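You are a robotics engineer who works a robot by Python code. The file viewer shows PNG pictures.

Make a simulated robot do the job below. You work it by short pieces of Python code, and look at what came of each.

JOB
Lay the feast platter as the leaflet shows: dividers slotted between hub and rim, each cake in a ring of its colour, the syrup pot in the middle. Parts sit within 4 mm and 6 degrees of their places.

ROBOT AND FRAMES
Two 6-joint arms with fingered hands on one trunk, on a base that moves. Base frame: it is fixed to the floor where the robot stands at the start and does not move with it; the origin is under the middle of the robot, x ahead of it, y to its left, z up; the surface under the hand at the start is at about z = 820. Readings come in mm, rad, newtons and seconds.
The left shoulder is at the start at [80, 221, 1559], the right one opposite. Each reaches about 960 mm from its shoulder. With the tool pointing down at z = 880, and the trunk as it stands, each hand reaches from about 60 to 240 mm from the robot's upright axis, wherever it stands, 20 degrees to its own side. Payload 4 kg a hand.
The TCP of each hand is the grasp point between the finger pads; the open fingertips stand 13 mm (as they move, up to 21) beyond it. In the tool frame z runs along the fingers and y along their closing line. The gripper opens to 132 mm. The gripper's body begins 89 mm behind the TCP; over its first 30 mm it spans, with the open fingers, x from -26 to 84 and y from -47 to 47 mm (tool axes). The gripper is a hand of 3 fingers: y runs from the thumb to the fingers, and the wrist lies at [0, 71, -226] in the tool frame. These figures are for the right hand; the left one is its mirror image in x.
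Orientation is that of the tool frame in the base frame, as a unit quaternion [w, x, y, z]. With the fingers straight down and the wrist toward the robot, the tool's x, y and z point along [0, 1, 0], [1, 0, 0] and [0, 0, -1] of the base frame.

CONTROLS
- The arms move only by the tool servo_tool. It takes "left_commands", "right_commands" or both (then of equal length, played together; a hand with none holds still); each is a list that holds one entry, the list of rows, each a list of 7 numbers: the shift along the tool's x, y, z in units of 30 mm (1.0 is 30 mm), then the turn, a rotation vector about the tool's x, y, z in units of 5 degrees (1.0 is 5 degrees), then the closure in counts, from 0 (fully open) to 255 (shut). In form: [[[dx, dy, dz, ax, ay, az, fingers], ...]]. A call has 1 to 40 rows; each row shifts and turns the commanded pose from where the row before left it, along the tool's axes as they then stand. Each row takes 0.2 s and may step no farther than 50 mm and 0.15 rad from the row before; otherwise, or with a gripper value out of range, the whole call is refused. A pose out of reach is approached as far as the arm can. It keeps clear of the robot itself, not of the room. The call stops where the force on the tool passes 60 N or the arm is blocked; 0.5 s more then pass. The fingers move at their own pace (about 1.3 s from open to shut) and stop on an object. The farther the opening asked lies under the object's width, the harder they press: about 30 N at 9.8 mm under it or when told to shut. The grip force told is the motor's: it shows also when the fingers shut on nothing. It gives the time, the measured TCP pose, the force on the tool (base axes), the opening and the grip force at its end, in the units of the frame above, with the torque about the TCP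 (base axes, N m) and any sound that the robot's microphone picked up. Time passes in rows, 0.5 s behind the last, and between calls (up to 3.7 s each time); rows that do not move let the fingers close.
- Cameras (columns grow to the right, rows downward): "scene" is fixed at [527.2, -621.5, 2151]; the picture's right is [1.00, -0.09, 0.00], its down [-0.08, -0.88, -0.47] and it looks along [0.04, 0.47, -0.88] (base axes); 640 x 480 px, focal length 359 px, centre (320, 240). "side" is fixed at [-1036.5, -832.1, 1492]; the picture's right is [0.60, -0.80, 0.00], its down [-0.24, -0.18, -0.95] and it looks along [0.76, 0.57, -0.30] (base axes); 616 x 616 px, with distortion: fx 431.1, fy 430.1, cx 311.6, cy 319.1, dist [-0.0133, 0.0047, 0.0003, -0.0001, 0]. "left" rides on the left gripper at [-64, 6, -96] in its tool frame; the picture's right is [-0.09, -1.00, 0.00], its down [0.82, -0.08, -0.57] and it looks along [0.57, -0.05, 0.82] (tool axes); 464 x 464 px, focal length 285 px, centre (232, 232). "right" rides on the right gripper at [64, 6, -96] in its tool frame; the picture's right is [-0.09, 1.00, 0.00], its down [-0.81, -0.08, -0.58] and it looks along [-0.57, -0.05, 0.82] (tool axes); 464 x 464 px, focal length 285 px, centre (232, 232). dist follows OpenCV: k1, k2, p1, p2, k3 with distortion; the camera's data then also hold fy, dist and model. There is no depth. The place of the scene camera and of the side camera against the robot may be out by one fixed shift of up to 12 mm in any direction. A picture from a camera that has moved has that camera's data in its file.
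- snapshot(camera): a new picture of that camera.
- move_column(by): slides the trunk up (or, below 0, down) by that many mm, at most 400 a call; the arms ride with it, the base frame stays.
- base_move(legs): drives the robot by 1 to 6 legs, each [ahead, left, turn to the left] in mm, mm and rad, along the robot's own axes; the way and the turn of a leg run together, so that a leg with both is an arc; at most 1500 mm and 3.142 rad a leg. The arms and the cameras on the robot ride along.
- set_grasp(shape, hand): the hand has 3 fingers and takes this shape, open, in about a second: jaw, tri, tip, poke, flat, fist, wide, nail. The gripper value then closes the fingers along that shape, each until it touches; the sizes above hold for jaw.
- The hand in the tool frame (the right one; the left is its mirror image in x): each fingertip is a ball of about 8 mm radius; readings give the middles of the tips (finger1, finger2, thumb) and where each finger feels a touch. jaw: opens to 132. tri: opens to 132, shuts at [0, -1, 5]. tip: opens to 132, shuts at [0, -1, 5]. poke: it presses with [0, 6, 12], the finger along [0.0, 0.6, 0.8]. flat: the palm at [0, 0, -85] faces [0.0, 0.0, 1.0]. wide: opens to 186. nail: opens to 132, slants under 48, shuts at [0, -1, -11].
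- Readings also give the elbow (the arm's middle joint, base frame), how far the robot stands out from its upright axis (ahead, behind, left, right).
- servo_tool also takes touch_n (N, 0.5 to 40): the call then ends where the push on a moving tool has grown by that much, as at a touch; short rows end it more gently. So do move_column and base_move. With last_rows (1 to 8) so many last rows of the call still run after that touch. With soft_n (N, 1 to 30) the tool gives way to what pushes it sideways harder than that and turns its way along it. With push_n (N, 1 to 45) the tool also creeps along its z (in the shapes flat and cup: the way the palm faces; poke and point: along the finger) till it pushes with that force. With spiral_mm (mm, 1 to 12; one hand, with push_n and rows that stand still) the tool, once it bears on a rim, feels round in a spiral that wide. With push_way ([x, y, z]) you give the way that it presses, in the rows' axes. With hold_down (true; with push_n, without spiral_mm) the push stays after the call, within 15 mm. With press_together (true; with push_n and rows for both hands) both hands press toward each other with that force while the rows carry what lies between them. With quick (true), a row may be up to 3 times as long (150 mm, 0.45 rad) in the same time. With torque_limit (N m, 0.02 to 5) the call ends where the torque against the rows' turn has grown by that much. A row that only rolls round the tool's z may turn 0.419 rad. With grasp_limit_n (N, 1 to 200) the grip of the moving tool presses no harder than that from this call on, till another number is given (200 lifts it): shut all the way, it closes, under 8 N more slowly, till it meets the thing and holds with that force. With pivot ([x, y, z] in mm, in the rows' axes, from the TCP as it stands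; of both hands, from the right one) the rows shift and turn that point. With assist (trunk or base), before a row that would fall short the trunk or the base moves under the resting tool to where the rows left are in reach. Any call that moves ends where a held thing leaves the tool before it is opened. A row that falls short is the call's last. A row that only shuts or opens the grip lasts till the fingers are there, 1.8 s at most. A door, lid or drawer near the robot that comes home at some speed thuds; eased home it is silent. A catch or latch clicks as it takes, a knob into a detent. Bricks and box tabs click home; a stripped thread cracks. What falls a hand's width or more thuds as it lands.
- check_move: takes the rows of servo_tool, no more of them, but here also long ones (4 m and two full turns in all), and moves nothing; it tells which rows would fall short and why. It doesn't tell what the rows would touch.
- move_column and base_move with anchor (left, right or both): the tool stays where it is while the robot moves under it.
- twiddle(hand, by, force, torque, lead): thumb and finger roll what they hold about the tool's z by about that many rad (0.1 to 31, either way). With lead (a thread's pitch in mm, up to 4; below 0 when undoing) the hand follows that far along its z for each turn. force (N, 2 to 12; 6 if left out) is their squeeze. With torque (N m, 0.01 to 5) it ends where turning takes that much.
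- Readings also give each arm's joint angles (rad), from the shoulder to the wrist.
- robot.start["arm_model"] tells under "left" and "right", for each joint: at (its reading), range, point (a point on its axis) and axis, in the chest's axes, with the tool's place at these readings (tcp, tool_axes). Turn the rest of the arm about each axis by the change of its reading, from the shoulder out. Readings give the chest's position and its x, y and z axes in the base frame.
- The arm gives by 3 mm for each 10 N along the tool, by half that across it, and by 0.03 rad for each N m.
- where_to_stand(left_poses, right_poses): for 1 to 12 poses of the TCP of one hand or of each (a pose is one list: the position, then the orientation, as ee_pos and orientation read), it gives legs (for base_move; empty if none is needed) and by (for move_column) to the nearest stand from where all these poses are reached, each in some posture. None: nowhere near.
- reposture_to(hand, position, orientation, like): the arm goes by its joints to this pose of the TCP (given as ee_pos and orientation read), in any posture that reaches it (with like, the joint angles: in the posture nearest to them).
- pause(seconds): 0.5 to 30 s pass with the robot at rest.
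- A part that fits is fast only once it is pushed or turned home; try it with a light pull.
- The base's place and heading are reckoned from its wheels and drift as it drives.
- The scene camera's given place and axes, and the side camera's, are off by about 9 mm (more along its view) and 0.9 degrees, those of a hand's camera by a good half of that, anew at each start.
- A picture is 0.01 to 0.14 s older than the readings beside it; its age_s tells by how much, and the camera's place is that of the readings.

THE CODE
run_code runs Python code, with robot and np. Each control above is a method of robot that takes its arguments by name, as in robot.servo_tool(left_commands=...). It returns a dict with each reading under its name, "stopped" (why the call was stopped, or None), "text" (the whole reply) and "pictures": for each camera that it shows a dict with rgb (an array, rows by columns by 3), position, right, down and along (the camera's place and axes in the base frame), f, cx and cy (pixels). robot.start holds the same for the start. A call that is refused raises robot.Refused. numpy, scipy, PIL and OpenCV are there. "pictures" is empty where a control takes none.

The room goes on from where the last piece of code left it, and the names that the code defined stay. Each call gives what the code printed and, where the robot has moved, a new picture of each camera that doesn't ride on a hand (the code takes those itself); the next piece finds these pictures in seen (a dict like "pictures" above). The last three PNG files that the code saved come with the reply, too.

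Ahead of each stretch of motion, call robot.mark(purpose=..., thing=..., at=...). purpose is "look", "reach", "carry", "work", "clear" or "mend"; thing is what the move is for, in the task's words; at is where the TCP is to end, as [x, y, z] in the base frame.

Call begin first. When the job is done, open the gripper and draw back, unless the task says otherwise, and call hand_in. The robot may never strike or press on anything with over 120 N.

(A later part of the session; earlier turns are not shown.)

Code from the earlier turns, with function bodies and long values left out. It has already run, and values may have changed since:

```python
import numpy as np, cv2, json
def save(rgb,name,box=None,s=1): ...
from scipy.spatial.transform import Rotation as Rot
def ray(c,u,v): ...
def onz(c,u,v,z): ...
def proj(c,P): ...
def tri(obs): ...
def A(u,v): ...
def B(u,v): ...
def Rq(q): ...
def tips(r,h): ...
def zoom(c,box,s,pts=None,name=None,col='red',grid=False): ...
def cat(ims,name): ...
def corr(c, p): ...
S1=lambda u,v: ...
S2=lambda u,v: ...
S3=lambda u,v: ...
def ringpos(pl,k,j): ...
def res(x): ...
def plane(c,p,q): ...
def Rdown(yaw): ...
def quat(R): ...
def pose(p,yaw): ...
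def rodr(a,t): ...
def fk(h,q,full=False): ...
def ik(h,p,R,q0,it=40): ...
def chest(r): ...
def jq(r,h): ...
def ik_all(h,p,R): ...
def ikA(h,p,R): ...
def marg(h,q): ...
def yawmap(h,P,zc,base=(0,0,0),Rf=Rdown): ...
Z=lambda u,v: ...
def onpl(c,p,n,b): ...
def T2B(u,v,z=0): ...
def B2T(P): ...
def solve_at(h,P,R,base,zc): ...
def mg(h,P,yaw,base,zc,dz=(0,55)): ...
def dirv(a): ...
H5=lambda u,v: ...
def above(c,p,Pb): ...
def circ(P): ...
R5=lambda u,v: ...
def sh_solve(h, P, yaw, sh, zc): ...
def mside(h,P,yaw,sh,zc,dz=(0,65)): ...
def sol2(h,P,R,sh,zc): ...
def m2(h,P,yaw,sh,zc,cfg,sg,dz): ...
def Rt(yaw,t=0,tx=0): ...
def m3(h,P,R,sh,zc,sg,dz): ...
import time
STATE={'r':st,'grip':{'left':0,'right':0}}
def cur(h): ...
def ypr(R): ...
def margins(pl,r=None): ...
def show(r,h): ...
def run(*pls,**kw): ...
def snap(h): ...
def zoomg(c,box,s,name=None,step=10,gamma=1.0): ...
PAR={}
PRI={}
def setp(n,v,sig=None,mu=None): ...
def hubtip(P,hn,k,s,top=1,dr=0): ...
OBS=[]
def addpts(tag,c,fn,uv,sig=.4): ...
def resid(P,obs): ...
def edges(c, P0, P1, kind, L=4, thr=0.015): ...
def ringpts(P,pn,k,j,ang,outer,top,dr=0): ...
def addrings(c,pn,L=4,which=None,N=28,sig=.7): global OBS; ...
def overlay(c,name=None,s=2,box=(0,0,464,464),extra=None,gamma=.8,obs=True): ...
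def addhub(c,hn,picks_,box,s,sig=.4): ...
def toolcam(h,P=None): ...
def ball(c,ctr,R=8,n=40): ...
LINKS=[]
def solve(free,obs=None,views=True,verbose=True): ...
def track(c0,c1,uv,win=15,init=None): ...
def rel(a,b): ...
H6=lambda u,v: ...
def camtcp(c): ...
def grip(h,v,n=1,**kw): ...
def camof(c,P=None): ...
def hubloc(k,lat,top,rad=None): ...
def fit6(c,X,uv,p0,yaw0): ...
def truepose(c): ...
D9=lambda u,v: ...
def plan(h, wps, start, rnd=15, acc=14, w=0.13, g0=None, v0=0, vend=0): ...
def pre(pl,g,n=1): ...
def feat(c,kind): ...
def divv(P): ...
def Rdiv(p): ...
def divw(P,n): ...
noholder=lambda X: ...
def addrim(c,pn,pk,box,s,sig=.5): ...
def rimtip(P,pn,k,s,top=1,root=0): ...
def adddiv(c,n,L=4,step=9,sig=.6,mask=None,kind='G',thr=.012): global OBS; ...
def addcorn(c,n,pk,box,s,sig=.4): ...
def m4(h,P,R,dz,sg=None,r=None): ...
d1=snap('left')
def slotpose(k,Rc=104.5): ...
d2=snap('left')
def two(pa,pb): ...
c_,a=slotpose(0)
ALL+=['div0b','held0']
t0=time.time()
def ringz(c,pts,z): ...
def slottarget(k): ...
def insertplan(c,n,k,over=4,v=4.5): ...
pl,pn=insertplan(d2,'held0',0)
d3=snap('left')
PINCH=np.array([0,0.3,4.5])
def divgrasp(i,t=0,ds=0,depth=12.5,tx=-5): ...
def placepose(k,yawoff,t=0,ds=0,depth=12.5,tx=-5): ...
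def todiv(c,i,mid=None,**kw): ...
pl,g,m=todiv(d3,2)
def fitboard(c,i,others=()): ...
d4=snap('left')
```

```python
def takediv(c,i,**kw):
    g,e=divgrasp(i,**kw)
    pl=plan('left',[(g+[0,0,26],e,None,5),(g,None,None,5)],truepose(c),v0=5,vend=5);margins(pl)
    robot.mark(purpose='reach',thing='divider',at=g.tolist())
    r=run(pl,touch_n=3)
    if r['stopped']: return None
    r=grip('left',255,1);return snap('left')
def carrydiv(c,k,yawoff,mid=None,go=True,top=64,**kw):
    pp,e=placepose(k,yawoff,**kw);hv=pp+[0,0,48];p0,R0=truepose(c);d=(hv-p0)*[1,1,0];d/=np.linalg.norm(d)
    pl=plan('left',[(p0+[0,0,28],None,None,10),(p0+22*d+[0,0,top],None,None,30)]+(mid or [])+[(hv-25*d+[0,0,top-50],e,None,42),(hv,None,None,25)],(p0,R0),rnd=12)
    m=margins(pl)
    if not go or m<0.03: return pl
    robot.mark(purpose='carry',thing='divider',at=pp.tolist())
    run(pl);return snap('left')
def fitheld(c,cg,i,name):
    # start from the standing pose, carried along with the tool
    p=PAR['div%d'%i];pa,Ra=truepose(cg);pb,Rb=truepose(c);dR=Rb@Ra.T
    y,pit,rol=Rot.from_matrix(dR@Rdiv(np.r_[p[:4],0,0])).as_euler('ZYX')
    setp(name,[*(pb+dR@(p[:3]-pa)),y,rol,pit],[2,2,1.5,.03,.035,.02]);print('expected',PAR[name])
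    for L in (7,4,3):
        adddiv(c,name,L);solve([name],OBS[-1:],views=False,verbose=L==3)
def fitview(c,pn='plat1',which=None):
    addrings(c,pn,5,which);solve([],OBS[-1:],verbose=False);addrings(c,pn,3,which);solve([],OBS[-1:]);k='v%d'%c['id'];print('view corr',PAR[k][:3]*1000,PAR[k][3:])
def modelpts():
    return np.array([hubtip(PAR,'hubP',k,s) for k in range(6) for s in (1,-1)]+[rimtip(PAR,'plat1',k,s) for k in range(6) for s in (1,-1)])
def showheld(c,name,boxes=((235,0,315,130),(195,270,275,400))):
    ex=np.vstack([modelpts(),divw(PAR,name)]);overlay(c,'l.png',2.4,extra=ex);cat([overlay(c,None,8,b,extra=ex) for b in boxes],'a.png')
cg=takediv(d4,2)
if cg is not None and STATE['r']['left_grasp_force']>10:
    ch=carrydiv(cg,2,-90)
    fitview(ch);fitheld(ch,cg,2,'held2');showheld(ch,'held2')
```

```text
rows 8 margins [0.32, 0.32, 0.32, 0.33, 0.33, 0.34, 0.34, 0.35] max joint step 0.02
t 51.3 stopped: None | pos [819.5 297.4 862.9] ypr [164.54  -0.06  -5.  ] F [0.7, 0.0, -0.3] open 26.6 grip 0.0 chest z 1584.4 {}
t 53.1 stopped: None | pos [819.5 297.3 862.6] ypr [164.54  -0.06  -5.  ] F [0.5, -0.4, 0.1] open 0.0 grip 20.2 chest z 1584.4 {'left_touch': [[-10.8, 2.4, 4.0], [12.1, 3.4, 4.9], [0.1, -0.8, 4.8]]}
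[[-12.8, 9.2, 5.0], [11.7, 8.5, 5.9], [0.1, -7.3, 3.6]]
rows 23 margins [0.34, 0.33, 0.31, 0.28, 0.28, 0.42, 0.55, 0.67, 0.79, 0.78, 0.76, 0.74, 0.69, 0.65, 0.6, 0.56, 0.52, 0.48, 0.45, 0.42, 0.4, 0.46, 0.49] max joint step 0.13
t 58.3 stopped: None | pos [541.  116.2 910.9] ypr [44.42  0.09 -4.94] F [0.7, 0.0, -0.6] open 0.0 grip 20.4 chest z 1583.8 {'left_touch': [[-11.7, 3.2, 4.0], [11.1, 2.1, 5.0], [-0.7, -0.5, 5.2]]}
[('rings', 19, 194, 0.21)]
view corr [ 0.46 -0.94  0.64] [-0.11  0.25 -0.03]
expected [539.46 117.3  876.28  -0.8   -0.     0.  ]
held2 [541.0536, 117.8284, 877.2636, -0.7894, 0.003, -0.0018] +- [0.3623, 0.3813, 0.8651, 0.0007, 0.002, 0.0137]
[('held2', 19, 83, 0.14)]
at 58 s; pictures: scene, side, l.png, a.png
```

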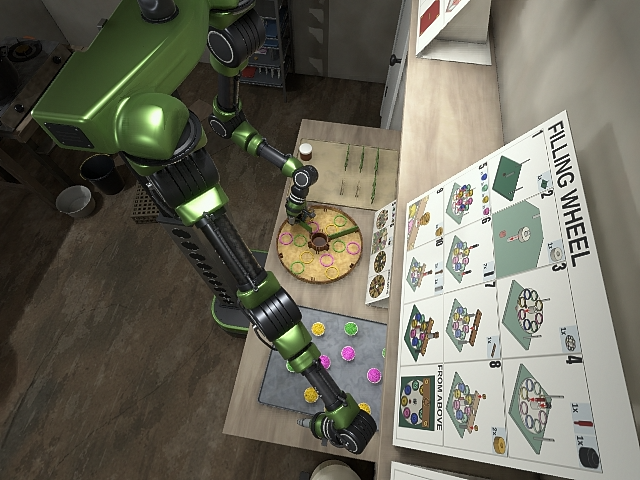

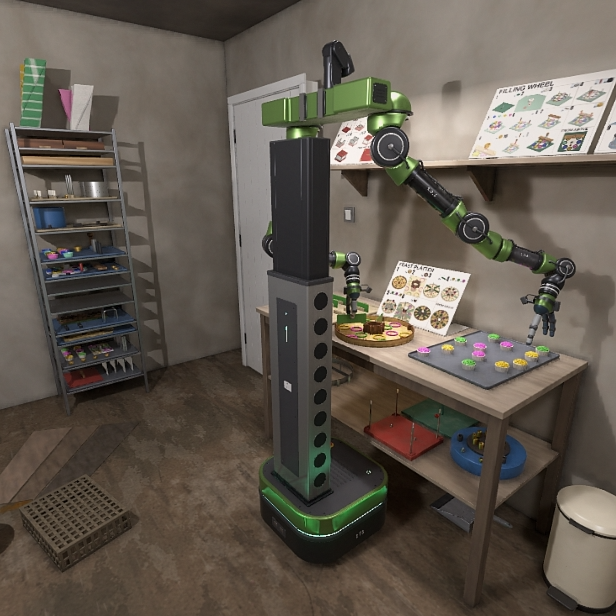

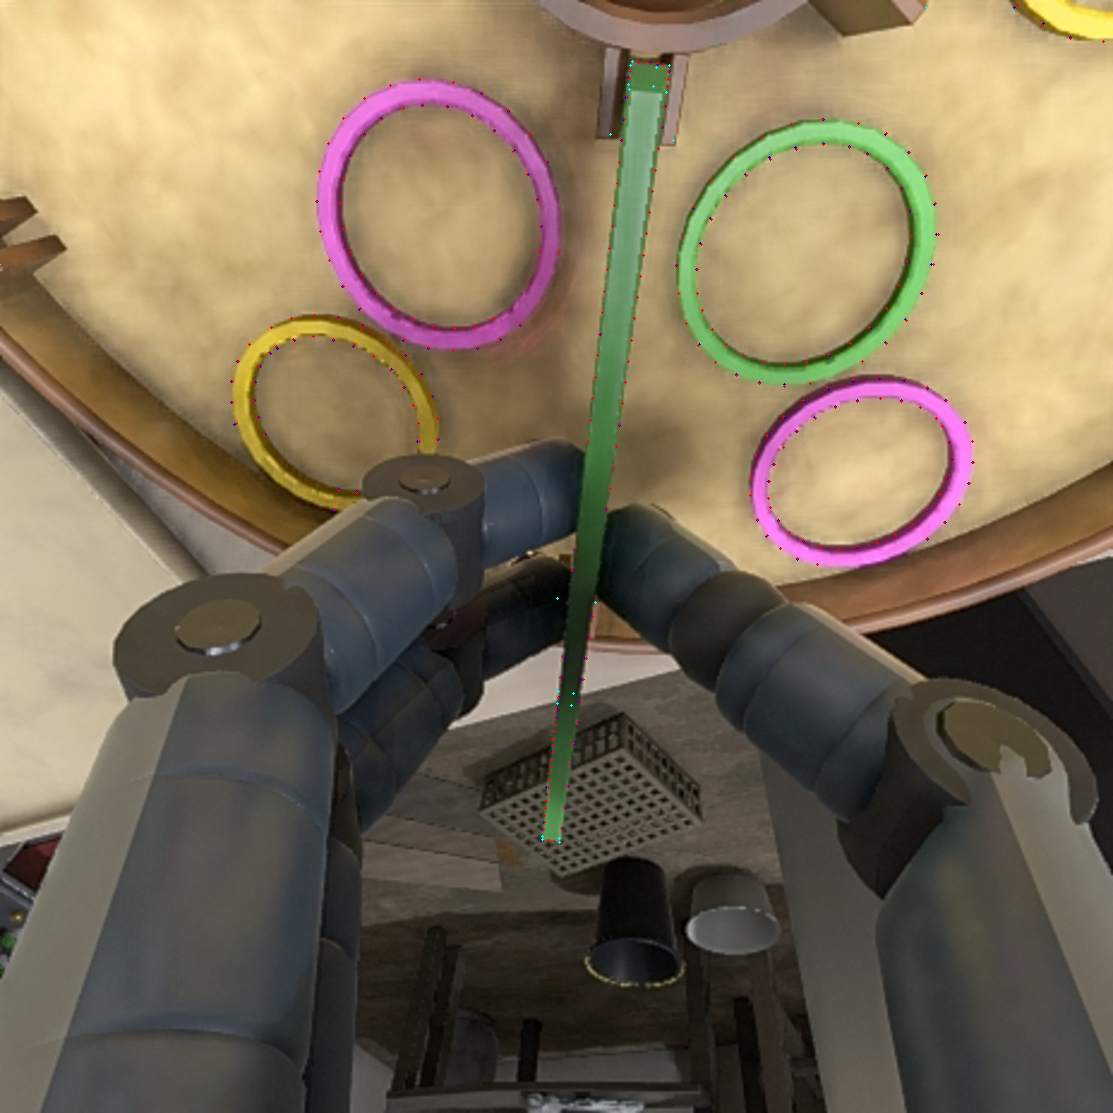

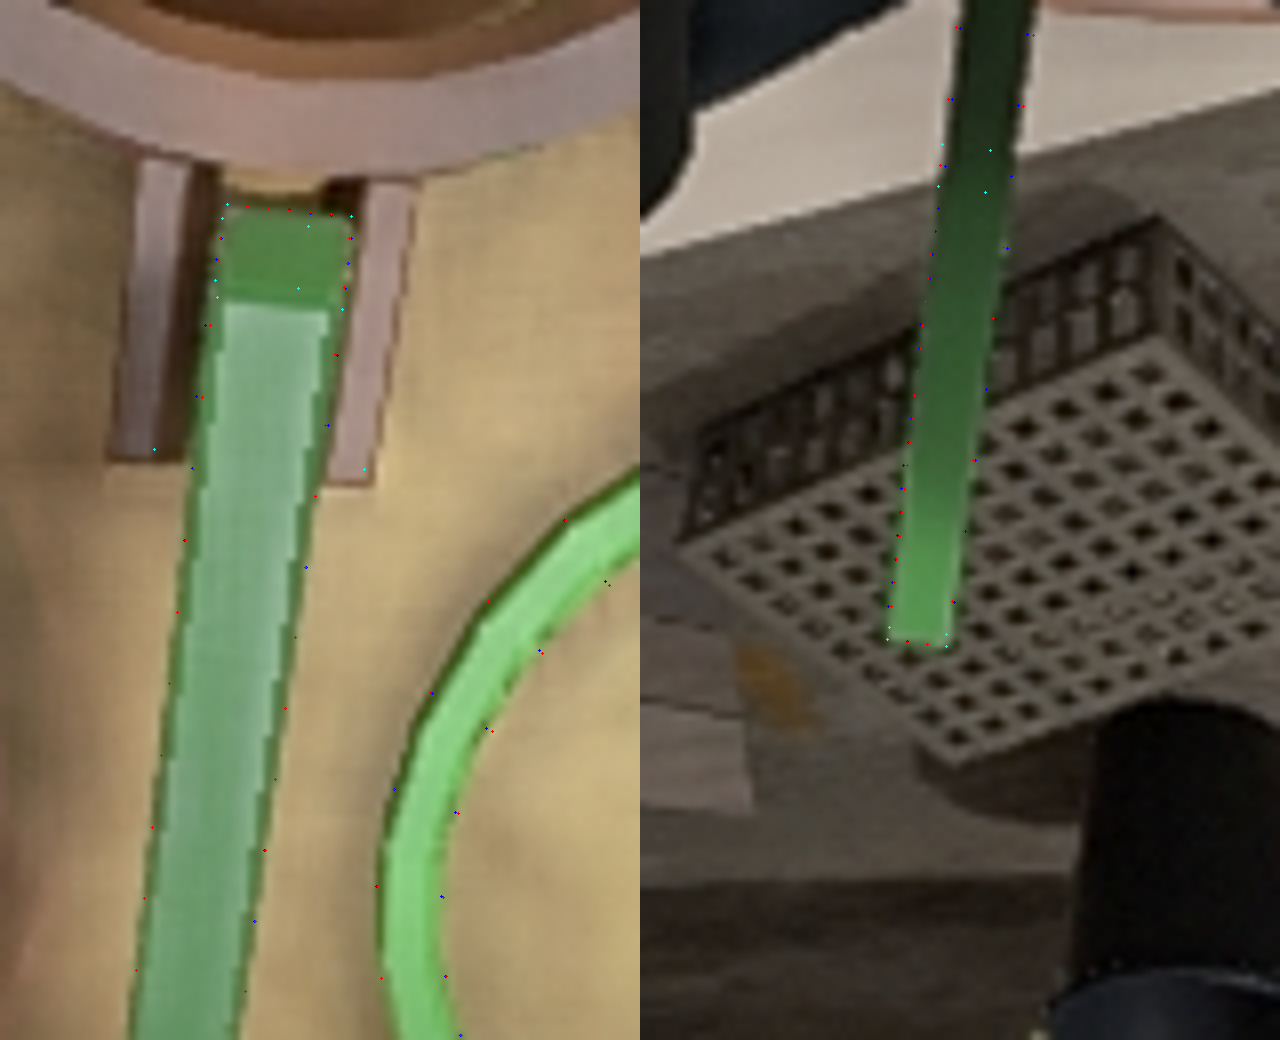

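```python
def newhub(c,pk,sig=(.8,.8,.05,.012)):
    n='hubP_%d'%c['id'];setp(n,PAR['hubP'],sig);addhub(c,n,pk,(0,0),1,.4);solve([n],OBS[-1:],views=False)
    print('hub vs platter',PAR[n][:2]-PAR['plat1'][:2],np.degrees(PAR[n][3]-PAR['plat1'][3])-30);PAR['hubP']=PAR[n].copy()
def edgeon(c,n):
    # roll about the top edge so that the camera lies in the plate's middle plane
    p=PAR[n];R=Rdiv(p);top=p[:3]+R[:,2]*PAR['divdim'][1];d=R.T@(camof(c)['position']-top);a=-np.arctan2(d[1],d[2])
    print('camera off plane',d[1].round(2),'deg',np.degrees(a).round(2));q=p.copy();q[4]+=a;q[:3]=top-Rdiv(q)[:,2]*PAR['divdim'][1];return q
OBS=[o for o in OBS if not(o[0]=='hub' and o[1]['id']==-1)]
PAR['hubP0']=PAR['hubP'].copy()
newhub(ch,two({(2,-1):(133,462),(2,1):(350,485)},{}))
q=edgeon(ch,'held2');PAR['held2']=(q+PAR['held2'])/2
pl,pn=insertplan(ch,'held2',2)
r=run(pl,touch_n=3)
ci=snap('left');print(camtcp(ci),pn);zoomg(ci,(0,0,464,464),2.4,'l.png',gamma=.8)
```

```text
hubP_19 [614.5251, 42.9848, 830.7526, 0.2568] +- [0.3103, 0.3071, 0.05, 0.0087]
[('hub', 19, 4, 0.3)]
hub vs platter [-0.69  0.46] 0.021247316944084105
camera off plane 2.16 deg -1.51
offset [  0.53  -0.22 -46.52] dyaw -0.16 roll,pitch [-0.59 -0.1 ] goal [540.18 115.51 864.08] [44.26  0.19 -5.52]
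rows 14 margins [0.5, 0.51, 0.52, 0.53, 0.54, 0.55, 0.56, 0.57, 0.58, 0.59, 0.6, 0.6, 0.61, 0.61] max joint step 0.02
t 61.7 stopped: stopped in row 14 (left hand): the force on the tool changed by as much as was asked; the commanded pose now lies on the row's line, as far along as the tool got | pos [541.8 114.8 863.5] ypr [44.02  0.12 -5.56] F [-0.5, 0.6, 1.1] open 0.0 grip 20.6 chest z 1583.8 {'left_touch': [[-12.0, 3.1, 3.5], [11.6, 2.2, 4.3], [-0.7, -1.8, 4.6]]}
[540.99 116.58 863.7 ] [540.18 115.51 864.08]
at 62 s; pictures: scene, side, l.png
```

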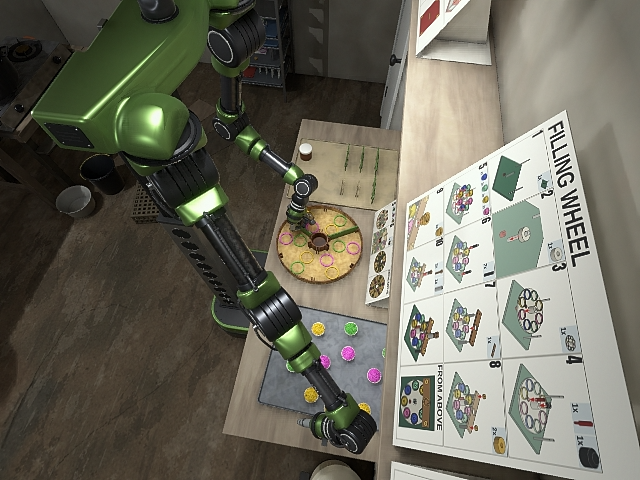

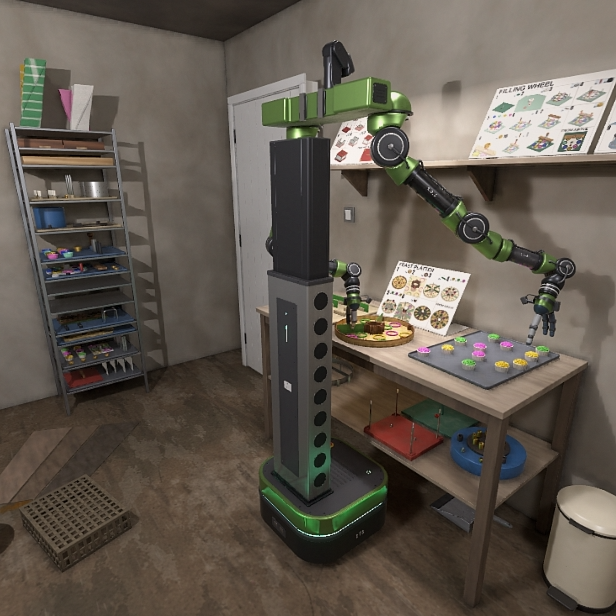

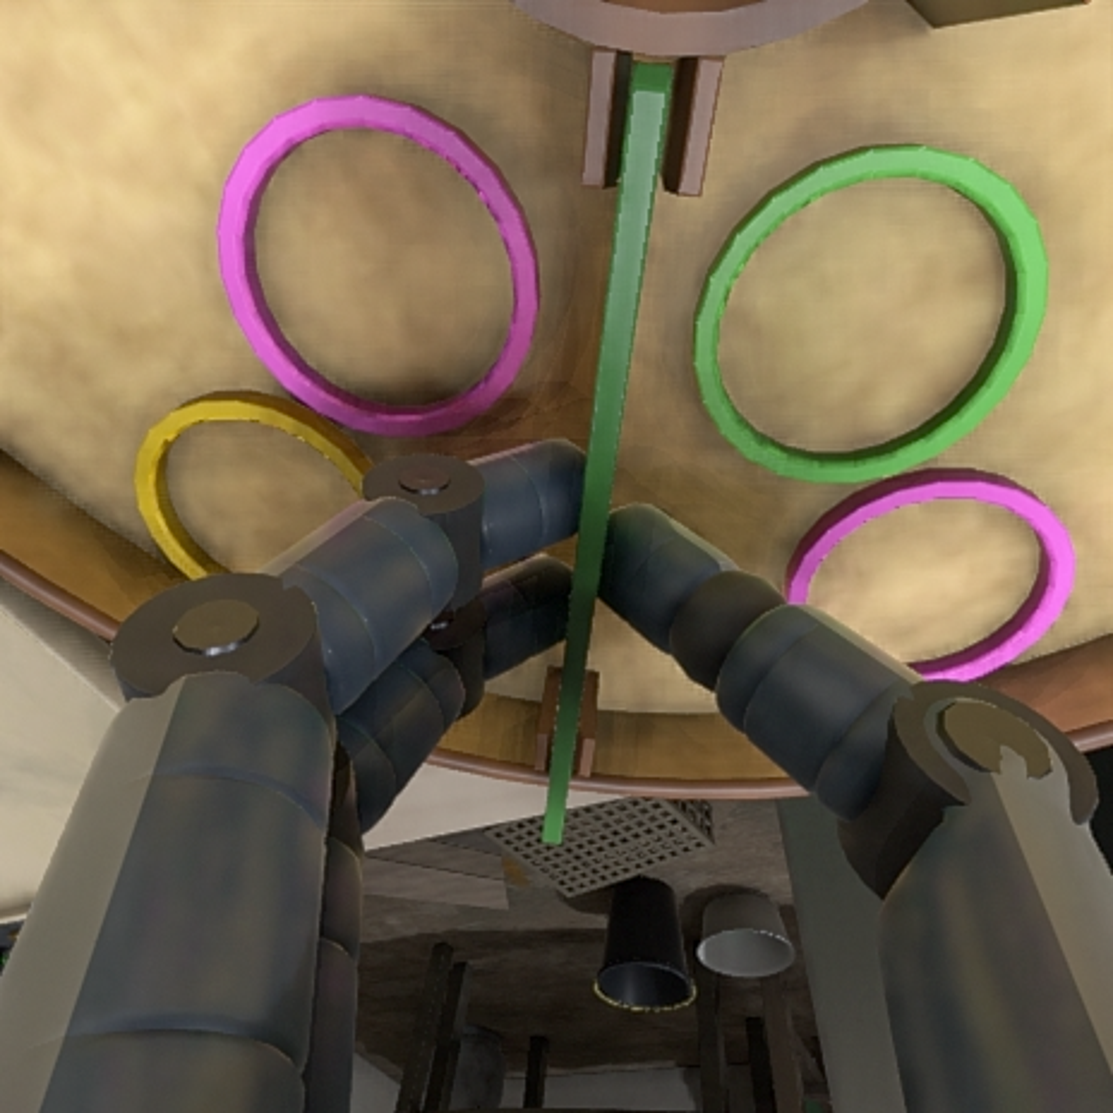

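```python
pl,g,m=todiv(ci,4,t=4)
robot.mark(purpose='reach',thing='divider',at=g.tolist())
if m>.03:
    r=run(pl)
    cv_=snap('left');fitboard(cv_,4);overlay(cv_,'l.png',2.4)
```

```text
rows 24 margins [0.6, 0.58, 0.55, 0.52, 0.51, 0.52, 0.54, 0.56, 0.58, 0.61, 0.64, 0.68, 0.72, 0.76, 0.8, 0.85, 0.75, 0.64, 0.52, 0.39, 0.27, 0.25, 0.28, 0.3] max joint step 0.13
t 68.0 stopped: None | pos [886.2 279.9 899.4] ypr [164.79   3.95  -5.04] F [0.0, -0.3, 1.4] open 28.8 grip 0.1 chest z 1583.4 {}
div4 [885.3404, 277.4177, 828.8387, 1.303, -0.0061, -0.0002] +- [0.0994, 0.1564, 0.1969, 0.0012, 0.0037, 0.002]
[('div4', 21, 36, 0.28)]
at 68 s; pictures: scene, side, l.png
```

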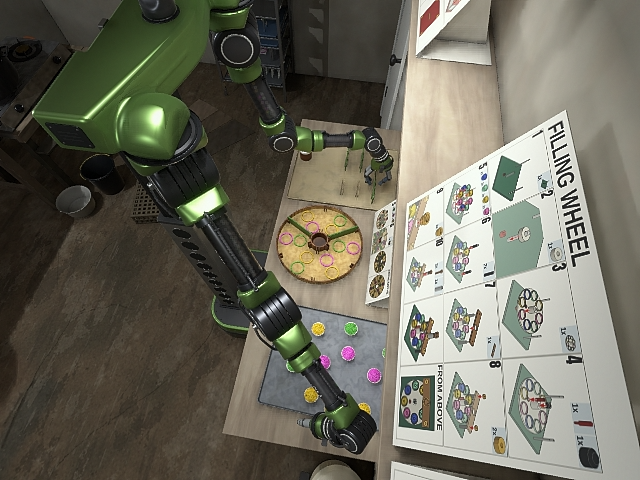

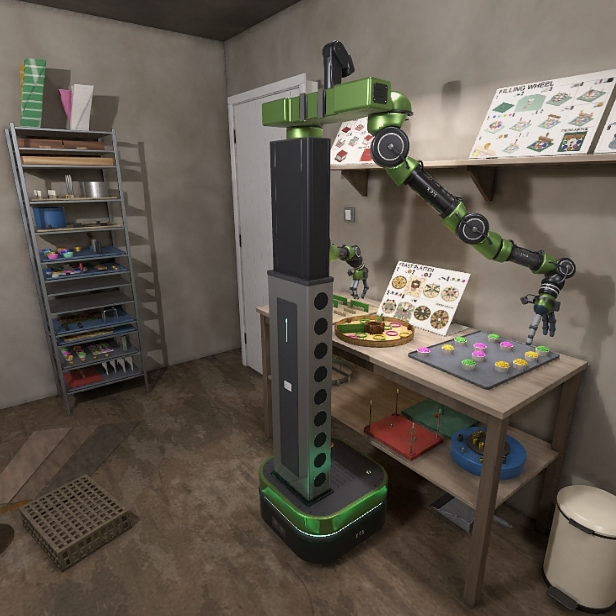

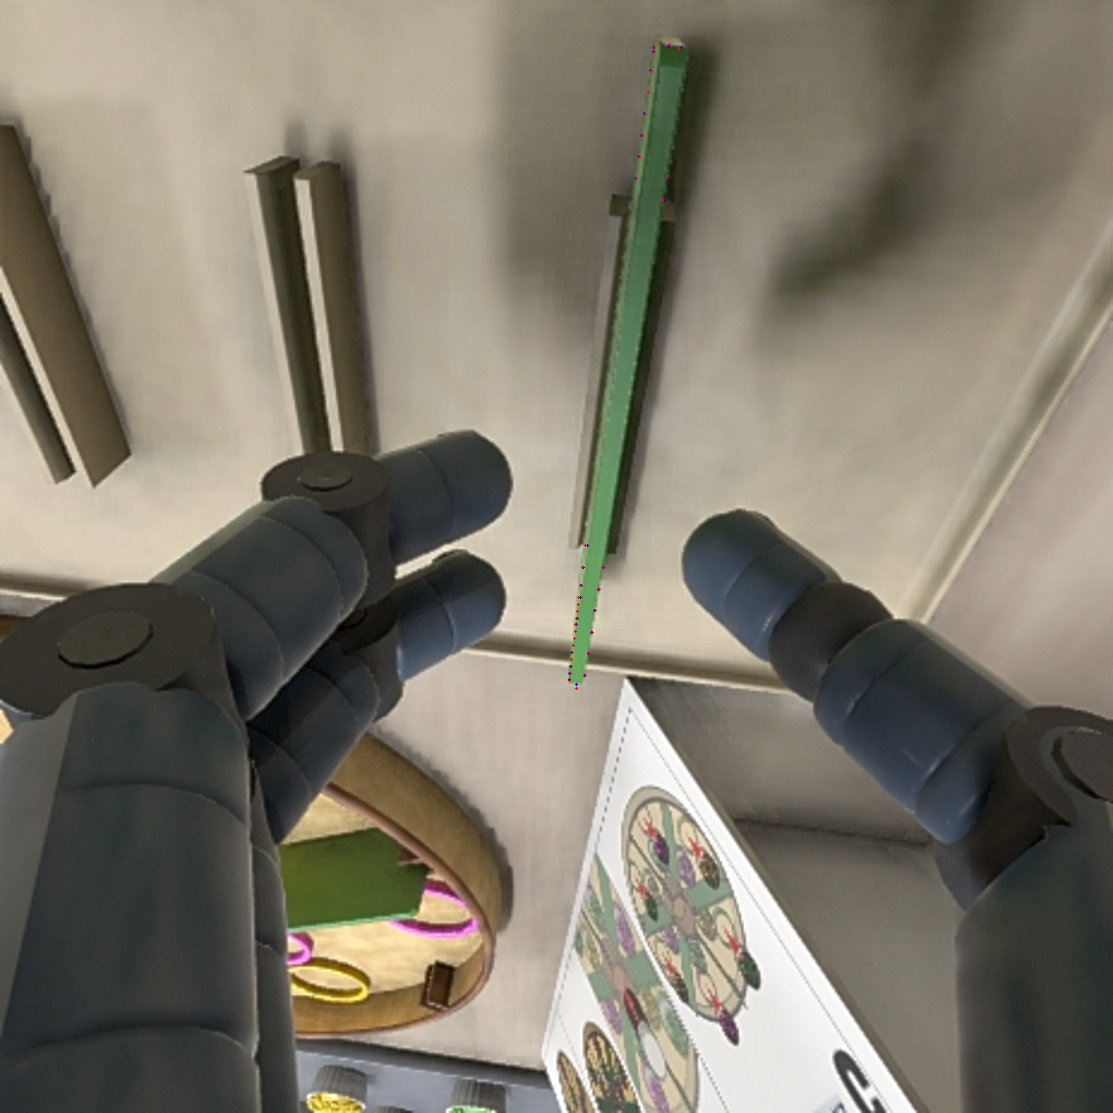

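```python
print('leaflet corner',B2T(onz(camof(cv_),626/2.4,680/2.4,823)))
cg=takediv(cv_,4,t=4)
if cg is not None and STATE['r']['left_grasp_force']>10:
    ch=carrydiv(cg,5,90,mid=[(T2B(705,385,926),(122,4,-5),None,42)],t=4)
    fitview(ch);fitheld(ch,cg,4,'held4');showheld(ch,'held4',((235,0,315,130),(195,240,275,370)))
```

```text
leaflet corner [801.76 383.02]
rows 8 margins [0.29, 0.3, 0.31, 0.31, 0.32, 0.33, 0.34, 0.34] max joint step 0.02
t 70.1 stopped: None | pos [887.  277.3 862.7] ypr [164.79   3.95  -5.04] F [-0.2, 0.4, -0.1] open 28.8 grip 0.1 chest z 1583.3 {}
t 72.1 stopped: None | pos [887.1 277.3 862.7] ypr [164.62   3.86  -4.96] F [0.0, 0.4, -0.2] open 0.1 grip 19.9 chest z 1583.3 {'left_touch': [[-10.8, 3.0, 4.7], [11.9, 3.2, 3.9], [-0.2, -0.9, 3.6]]}
[[-11.5, 8.1, 5.2], [12.2, 9.2, 5.1], [-0.8, -7.7, 3.9]]
rows 23 margins [0.33, 0.31, 0.29, 0.25, 0.24, 0.36, 0.47, 0.58, 0.69, 0.78, 0.77, 0.73, 0.69, 0.65, 0.61, 0.57, 0.53, 0.49, 0.45, 0.41, 0.38, 0.42, 0.45] max joint step 0.12
t 77.1 stopped: None | pos [687.3 -31.7 914.2] ypr [44.68  3.78 -4.88] F [0.5, -0.2, 0.1] open 0.1 grip 20.4 chest z 1583.2 {'left_touch': [[-10.9, 2.8, 4.9], [12.9, 2.5, 4.1], [0.5, -0.7, 3.2]]}
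[('rings', 23, 337, 0.32)]
view corr [ 0.06  0.02 -0.68] [-0.21 -0.46  0.13]
expected [687.89 -29.77 881.27  -0.79  -0.    -0.  ]
held4 [687.4102, -30.4311, 880.084, -0.8148, -0.0229, 0.028] +- [0.0851, 0.0839, 0.4075, 0.0007, 0.0016, 0.0054]
[('held4', 23, 82, 0.17)]
at 77 s; pictures: scene, side, l.png, a.png
```

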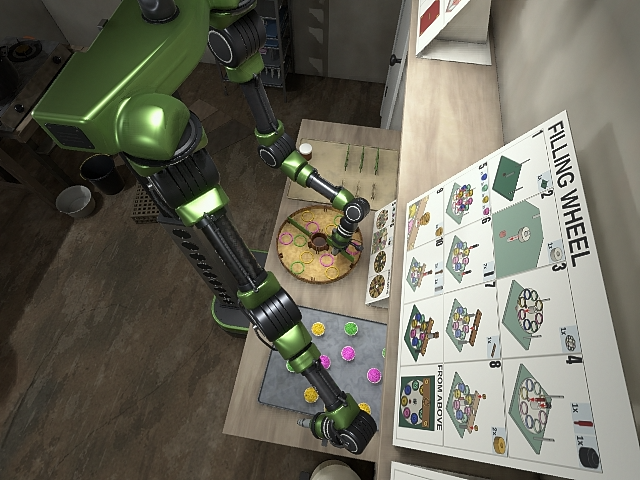

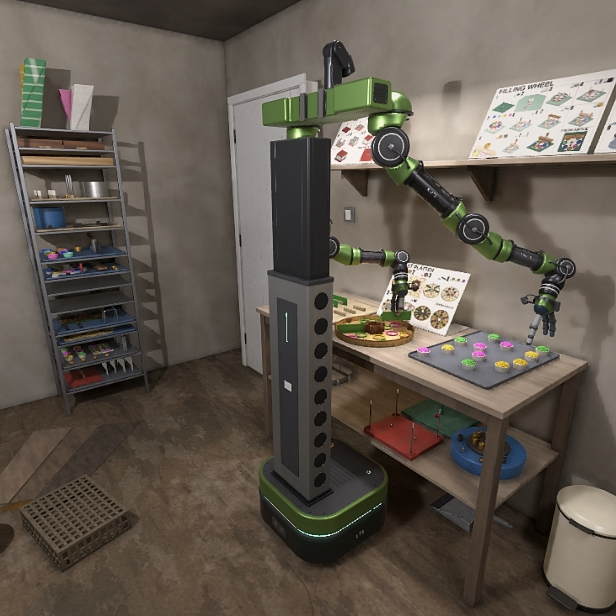

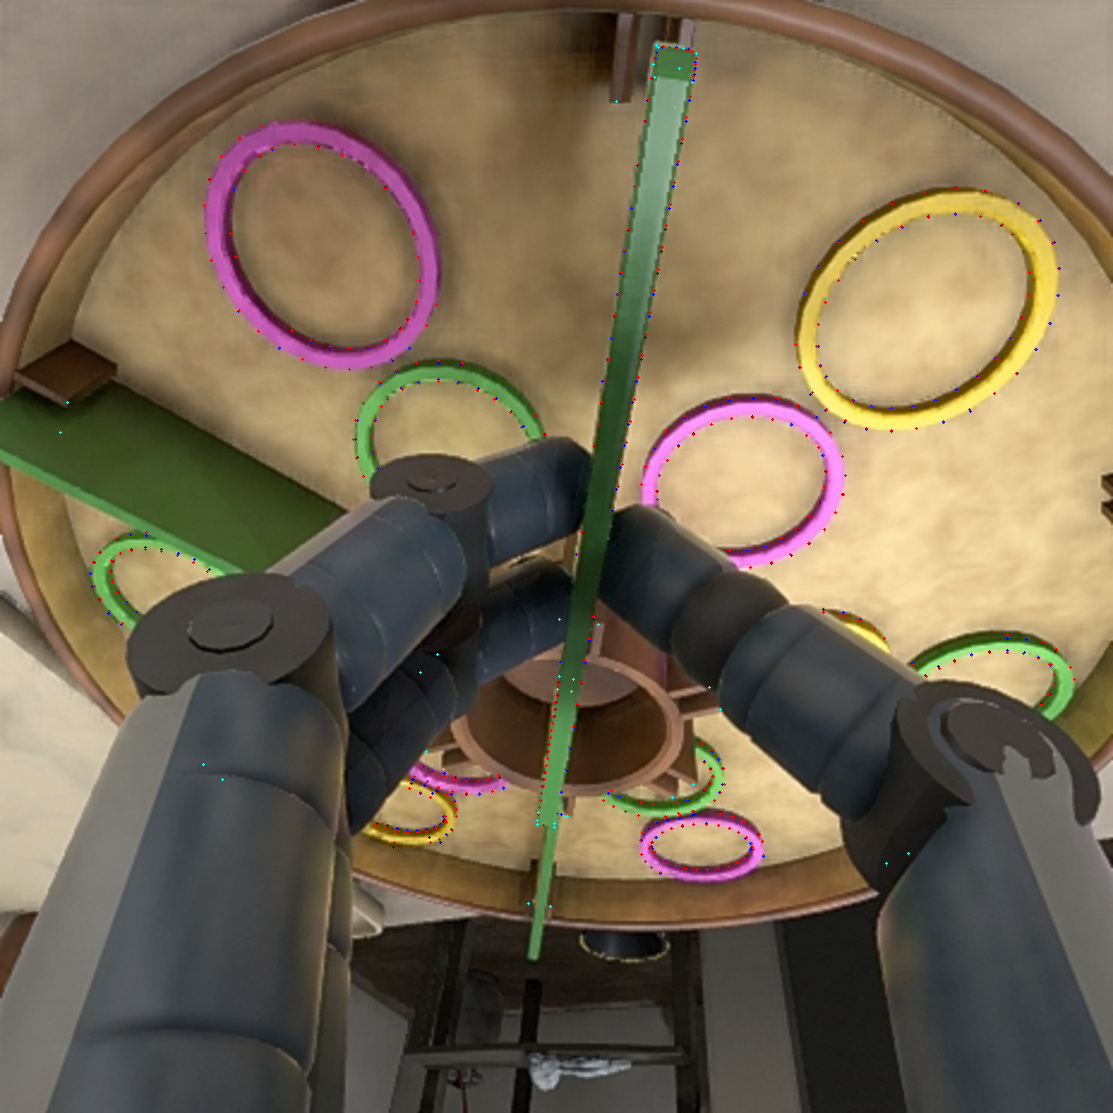

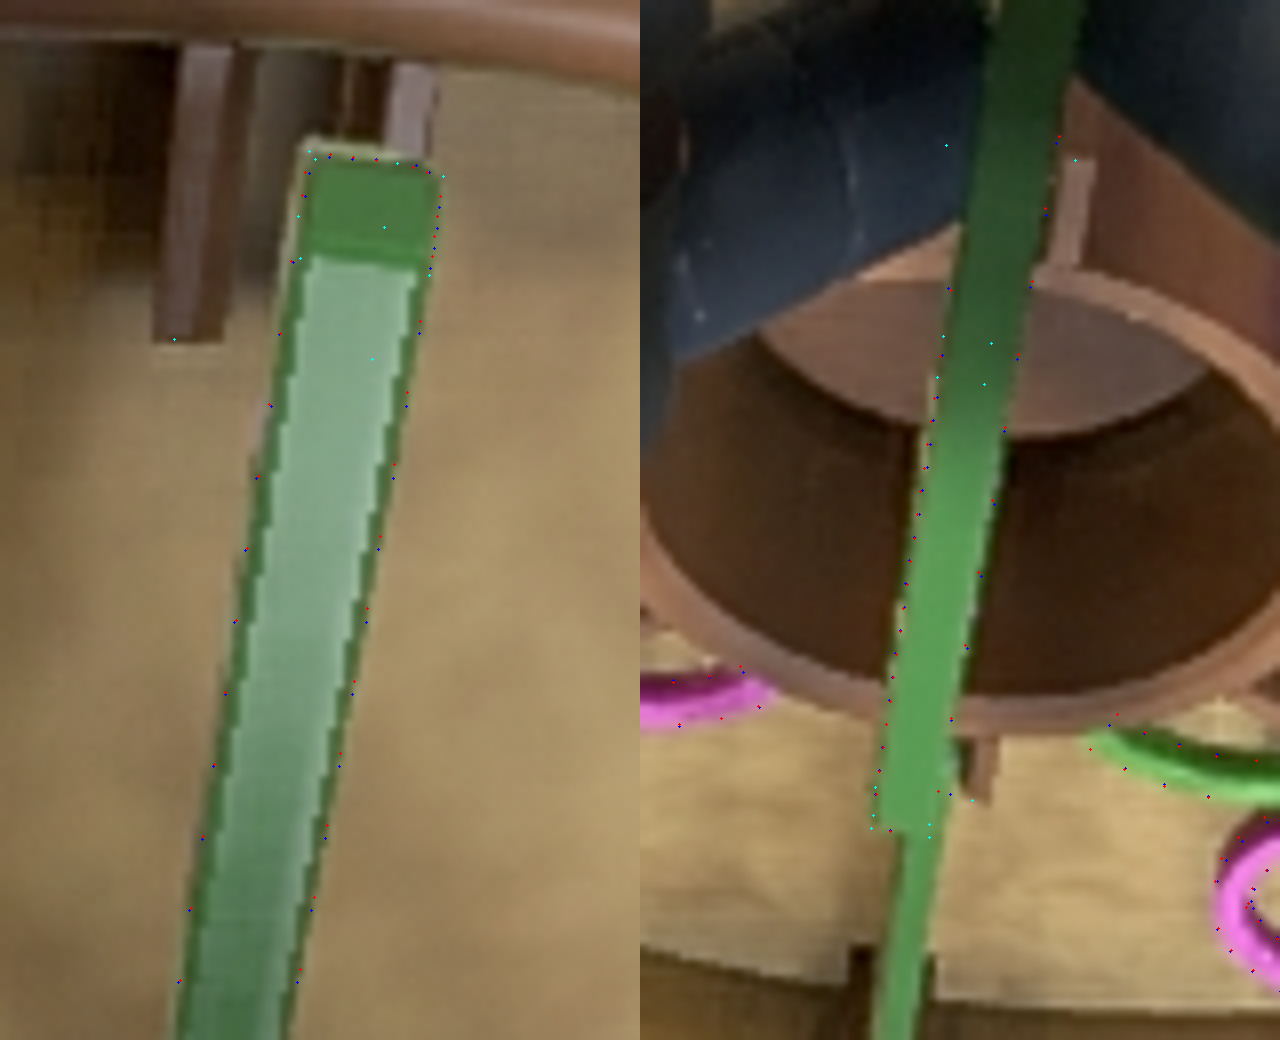

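```python
def twob(pa,pb,b0=(235,0),b1=(195,270)): return {**{k:(b0[0]+u/8,b0[1]+v/8) for k,(u,v) in pa.items()},**{k:(b1[0]+(u-640)/8,b1[1]+v/8) for k,(u,v) in pb.items()}}
def cornerfit(c,n,pk,pit=.006):
    PRI[n]=(PRI[n][0],np.array([3,3,1.5,.04,.035,pit]));addcorn(c,n,pk,(0,0),1,.3);solve([n],OBS[-1:],views=False)
cornerfit(ch,'held4',twob({12:(299,255),4:(430,268),11:(311,155),3:(443,168),10:(303,138)},{13:(872,825),5:(943,836)},b1=(195,240)))
newhub(ch,{**twob({},{(5,-1):(1082,158),(2,1):(980,803)},b1=(195,240)),(3,1):(697/2.4,782/2.4),(3,-1):(673/2.4,794/2.4)})
pl,pn=insertplan(ch,'held4',5)
r=run(pl,touch_n=3)
ci=snap('left');print(camtcp(ci),pn);zoomg(ci,(0,0,464,464),2.4,'l.png',gamma=.8)
```

```text
held4 [687.9848, -30.7013, 880.6122, -0.8122, -0.0161, 0.0177] +- [0.1319, 0.1228, 0.1926, 0.0014, 0.0027, 0.0024]
[('cheld4', 23, 14, 0.17)]
hubP_23 [614.476, 42.2297, 830.7487, 0.261] +- [0.2502, 0.2257, 0.0498, 0.0038]
[('hub', 23, 8, 0.54)]
hub vs platter [-0.74 -0.3 ] 0.26199038013326614
offset [  0.6   -1.31 -49.86] dyaw 1.48 roll,pitch [-0.93  1.01] goal [686.69 -32.35 863.8 ] [46.21  2.75 -5.79]
rows 17 margins [0.45, 0.47, 0.48, 0.49, 0.5, 0.51, 0.52, 0.54, 0.55, 0.56, 0.57, 0.58, 0.59, 0.6, 0.61, 0.61, 0.62] max joint step 0.02
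t 81.1 stopped: stopped in row 17 (left hand): the force on the tool changed by as much as was asked; the commanded pose now lies on the row's line, as far along as the tool got | pos [687.9 -34.  862.8] ypr [46.    2.73 -5.83] F [1.1, -0.3, 1.2] open 0.1 grip 19.9 chest z 1583.2 {'left_touch': [[-10.8, 2.2, 5.0], [12.4, 2.7, 3.4], [0.2, -1.2, 3.7]]}
[685.35 -32.9  863.34] [686.69 -32.35 863.8 ]
at 81 s; pictures: scene, side, l.png
```

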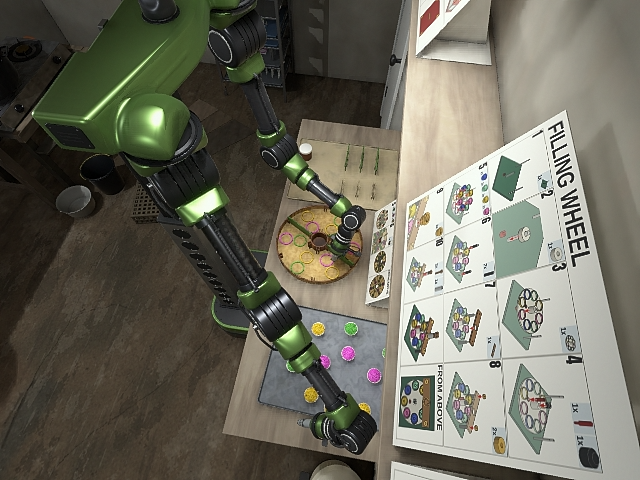

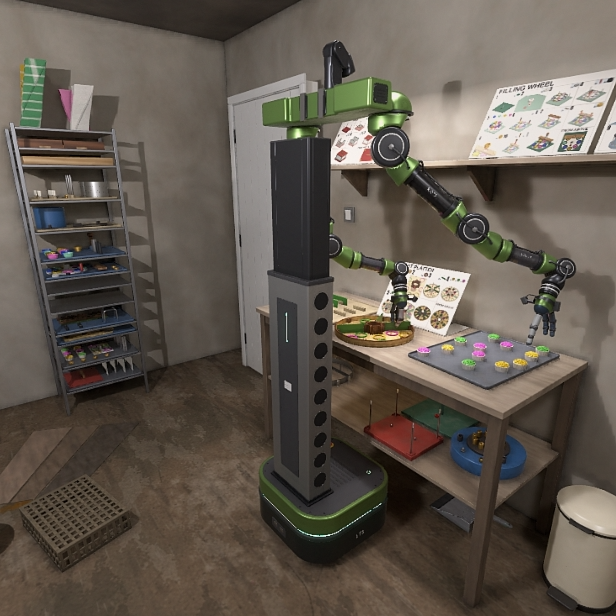

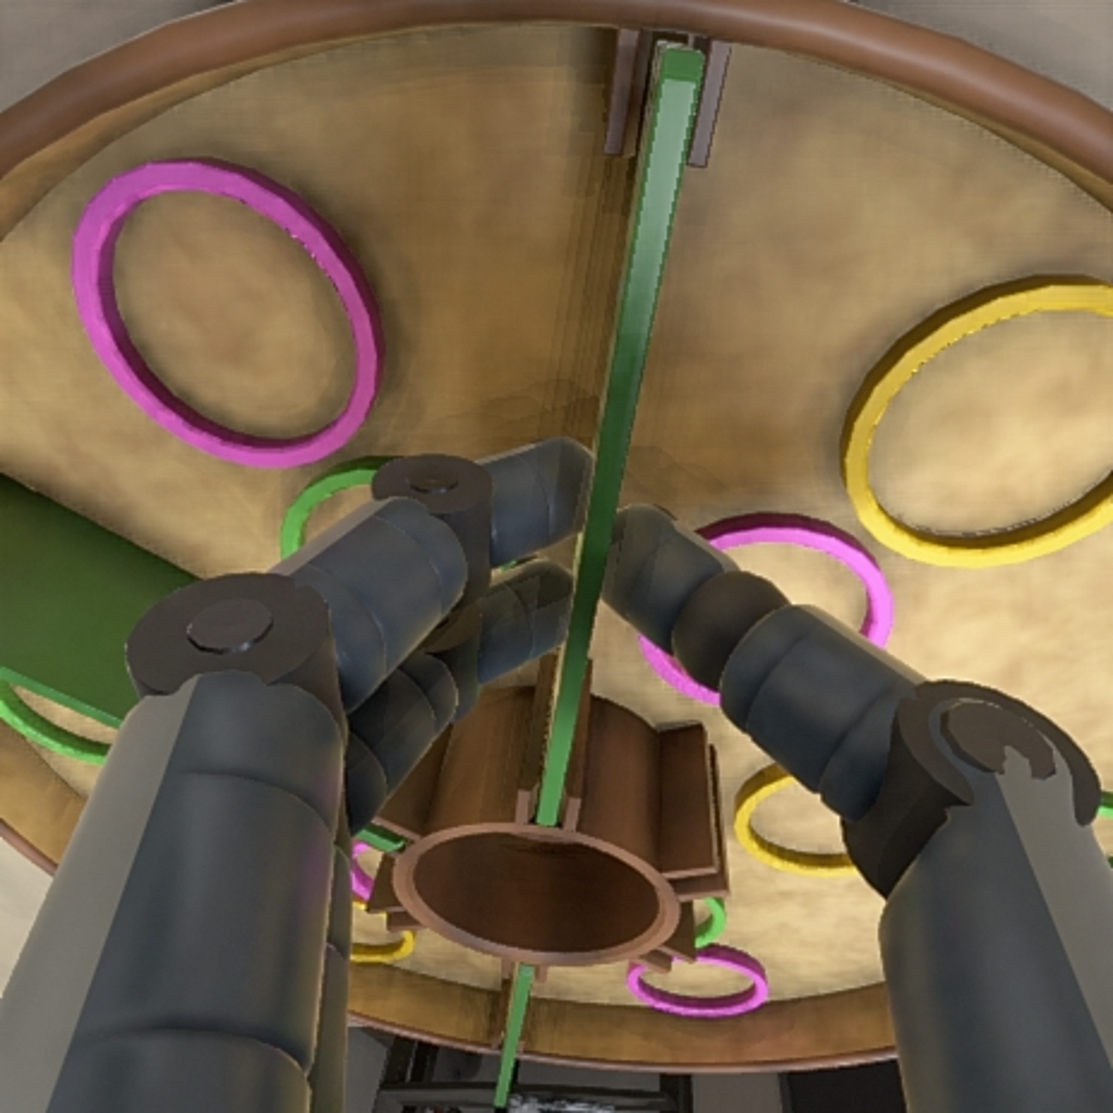

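```python
for i in (1,3,5):
    PAR['div%d'%i][:2]=PAR['div%d'%(i-1)][:2]+156*dirv(74.5)[:2];PAR['div%d'%i][3]=1.3;PRI['div%d'%i]=(np.r_[PAR['div%d'%i][:3],1.3,0,0],np.array([5,5,5,.01,.03,.002]))
pl,g,m=todiv(ci,3,t=13)
robot.mark(purpose='reach',thing='divider',at=g.tolist())
if m>.03:
    r=run(pl)
    cv_=snap('left');fitboard(cv_,3,(1,5));overlay(cv_,'l.png',2.4)
```

```text
rows 24 margins [0.61, 0.58, 0.55, 0.51, 0.5, 0.51, 0.52, 0.54, 0.55, 0.57, 0.58, 0.6, 0.61, 0.63, 0.65, 0.68, 0.7, 0.73, 0.77, 0.74, 0.69, 0.71, 0.76, 0.77] max joint step 0.1
t 87.4 stopped: None | pos [862.4 449.2 899.5] ypr [164.51  13.05  -4.89] F [1.3, 1.1, -0.5] open 28.1 grip 0.0 chest z 1583.6 {}
div3 [863.9145, 454.9743, 828.8913, 1.2958, -0.0154, -0.0001] +- [0.252, 0.5155, 0.1995, 0.0014, 0.0058, 0.002]
div1 [793.9318, 466.6834, 828.9071, 1.2974, 0.0024, 0.0001] +- [1.7803, 4.8252, 0.1998, 0.0027, 0.0291, 0.002]
div5 [928.2952, 427.3926, 828.9049, 1.2994, -0.0192, -0.0001] +- [1.3572, 4.8174, 0.1997, 0.0026, 0.0051, 0.002]
[('div3', 25, 42, 0.07), ('div1', 25, 23, 0.05), ('div5', 25, 21, 0.06)]
at 87 s; pictures: scene, side, l.png
```

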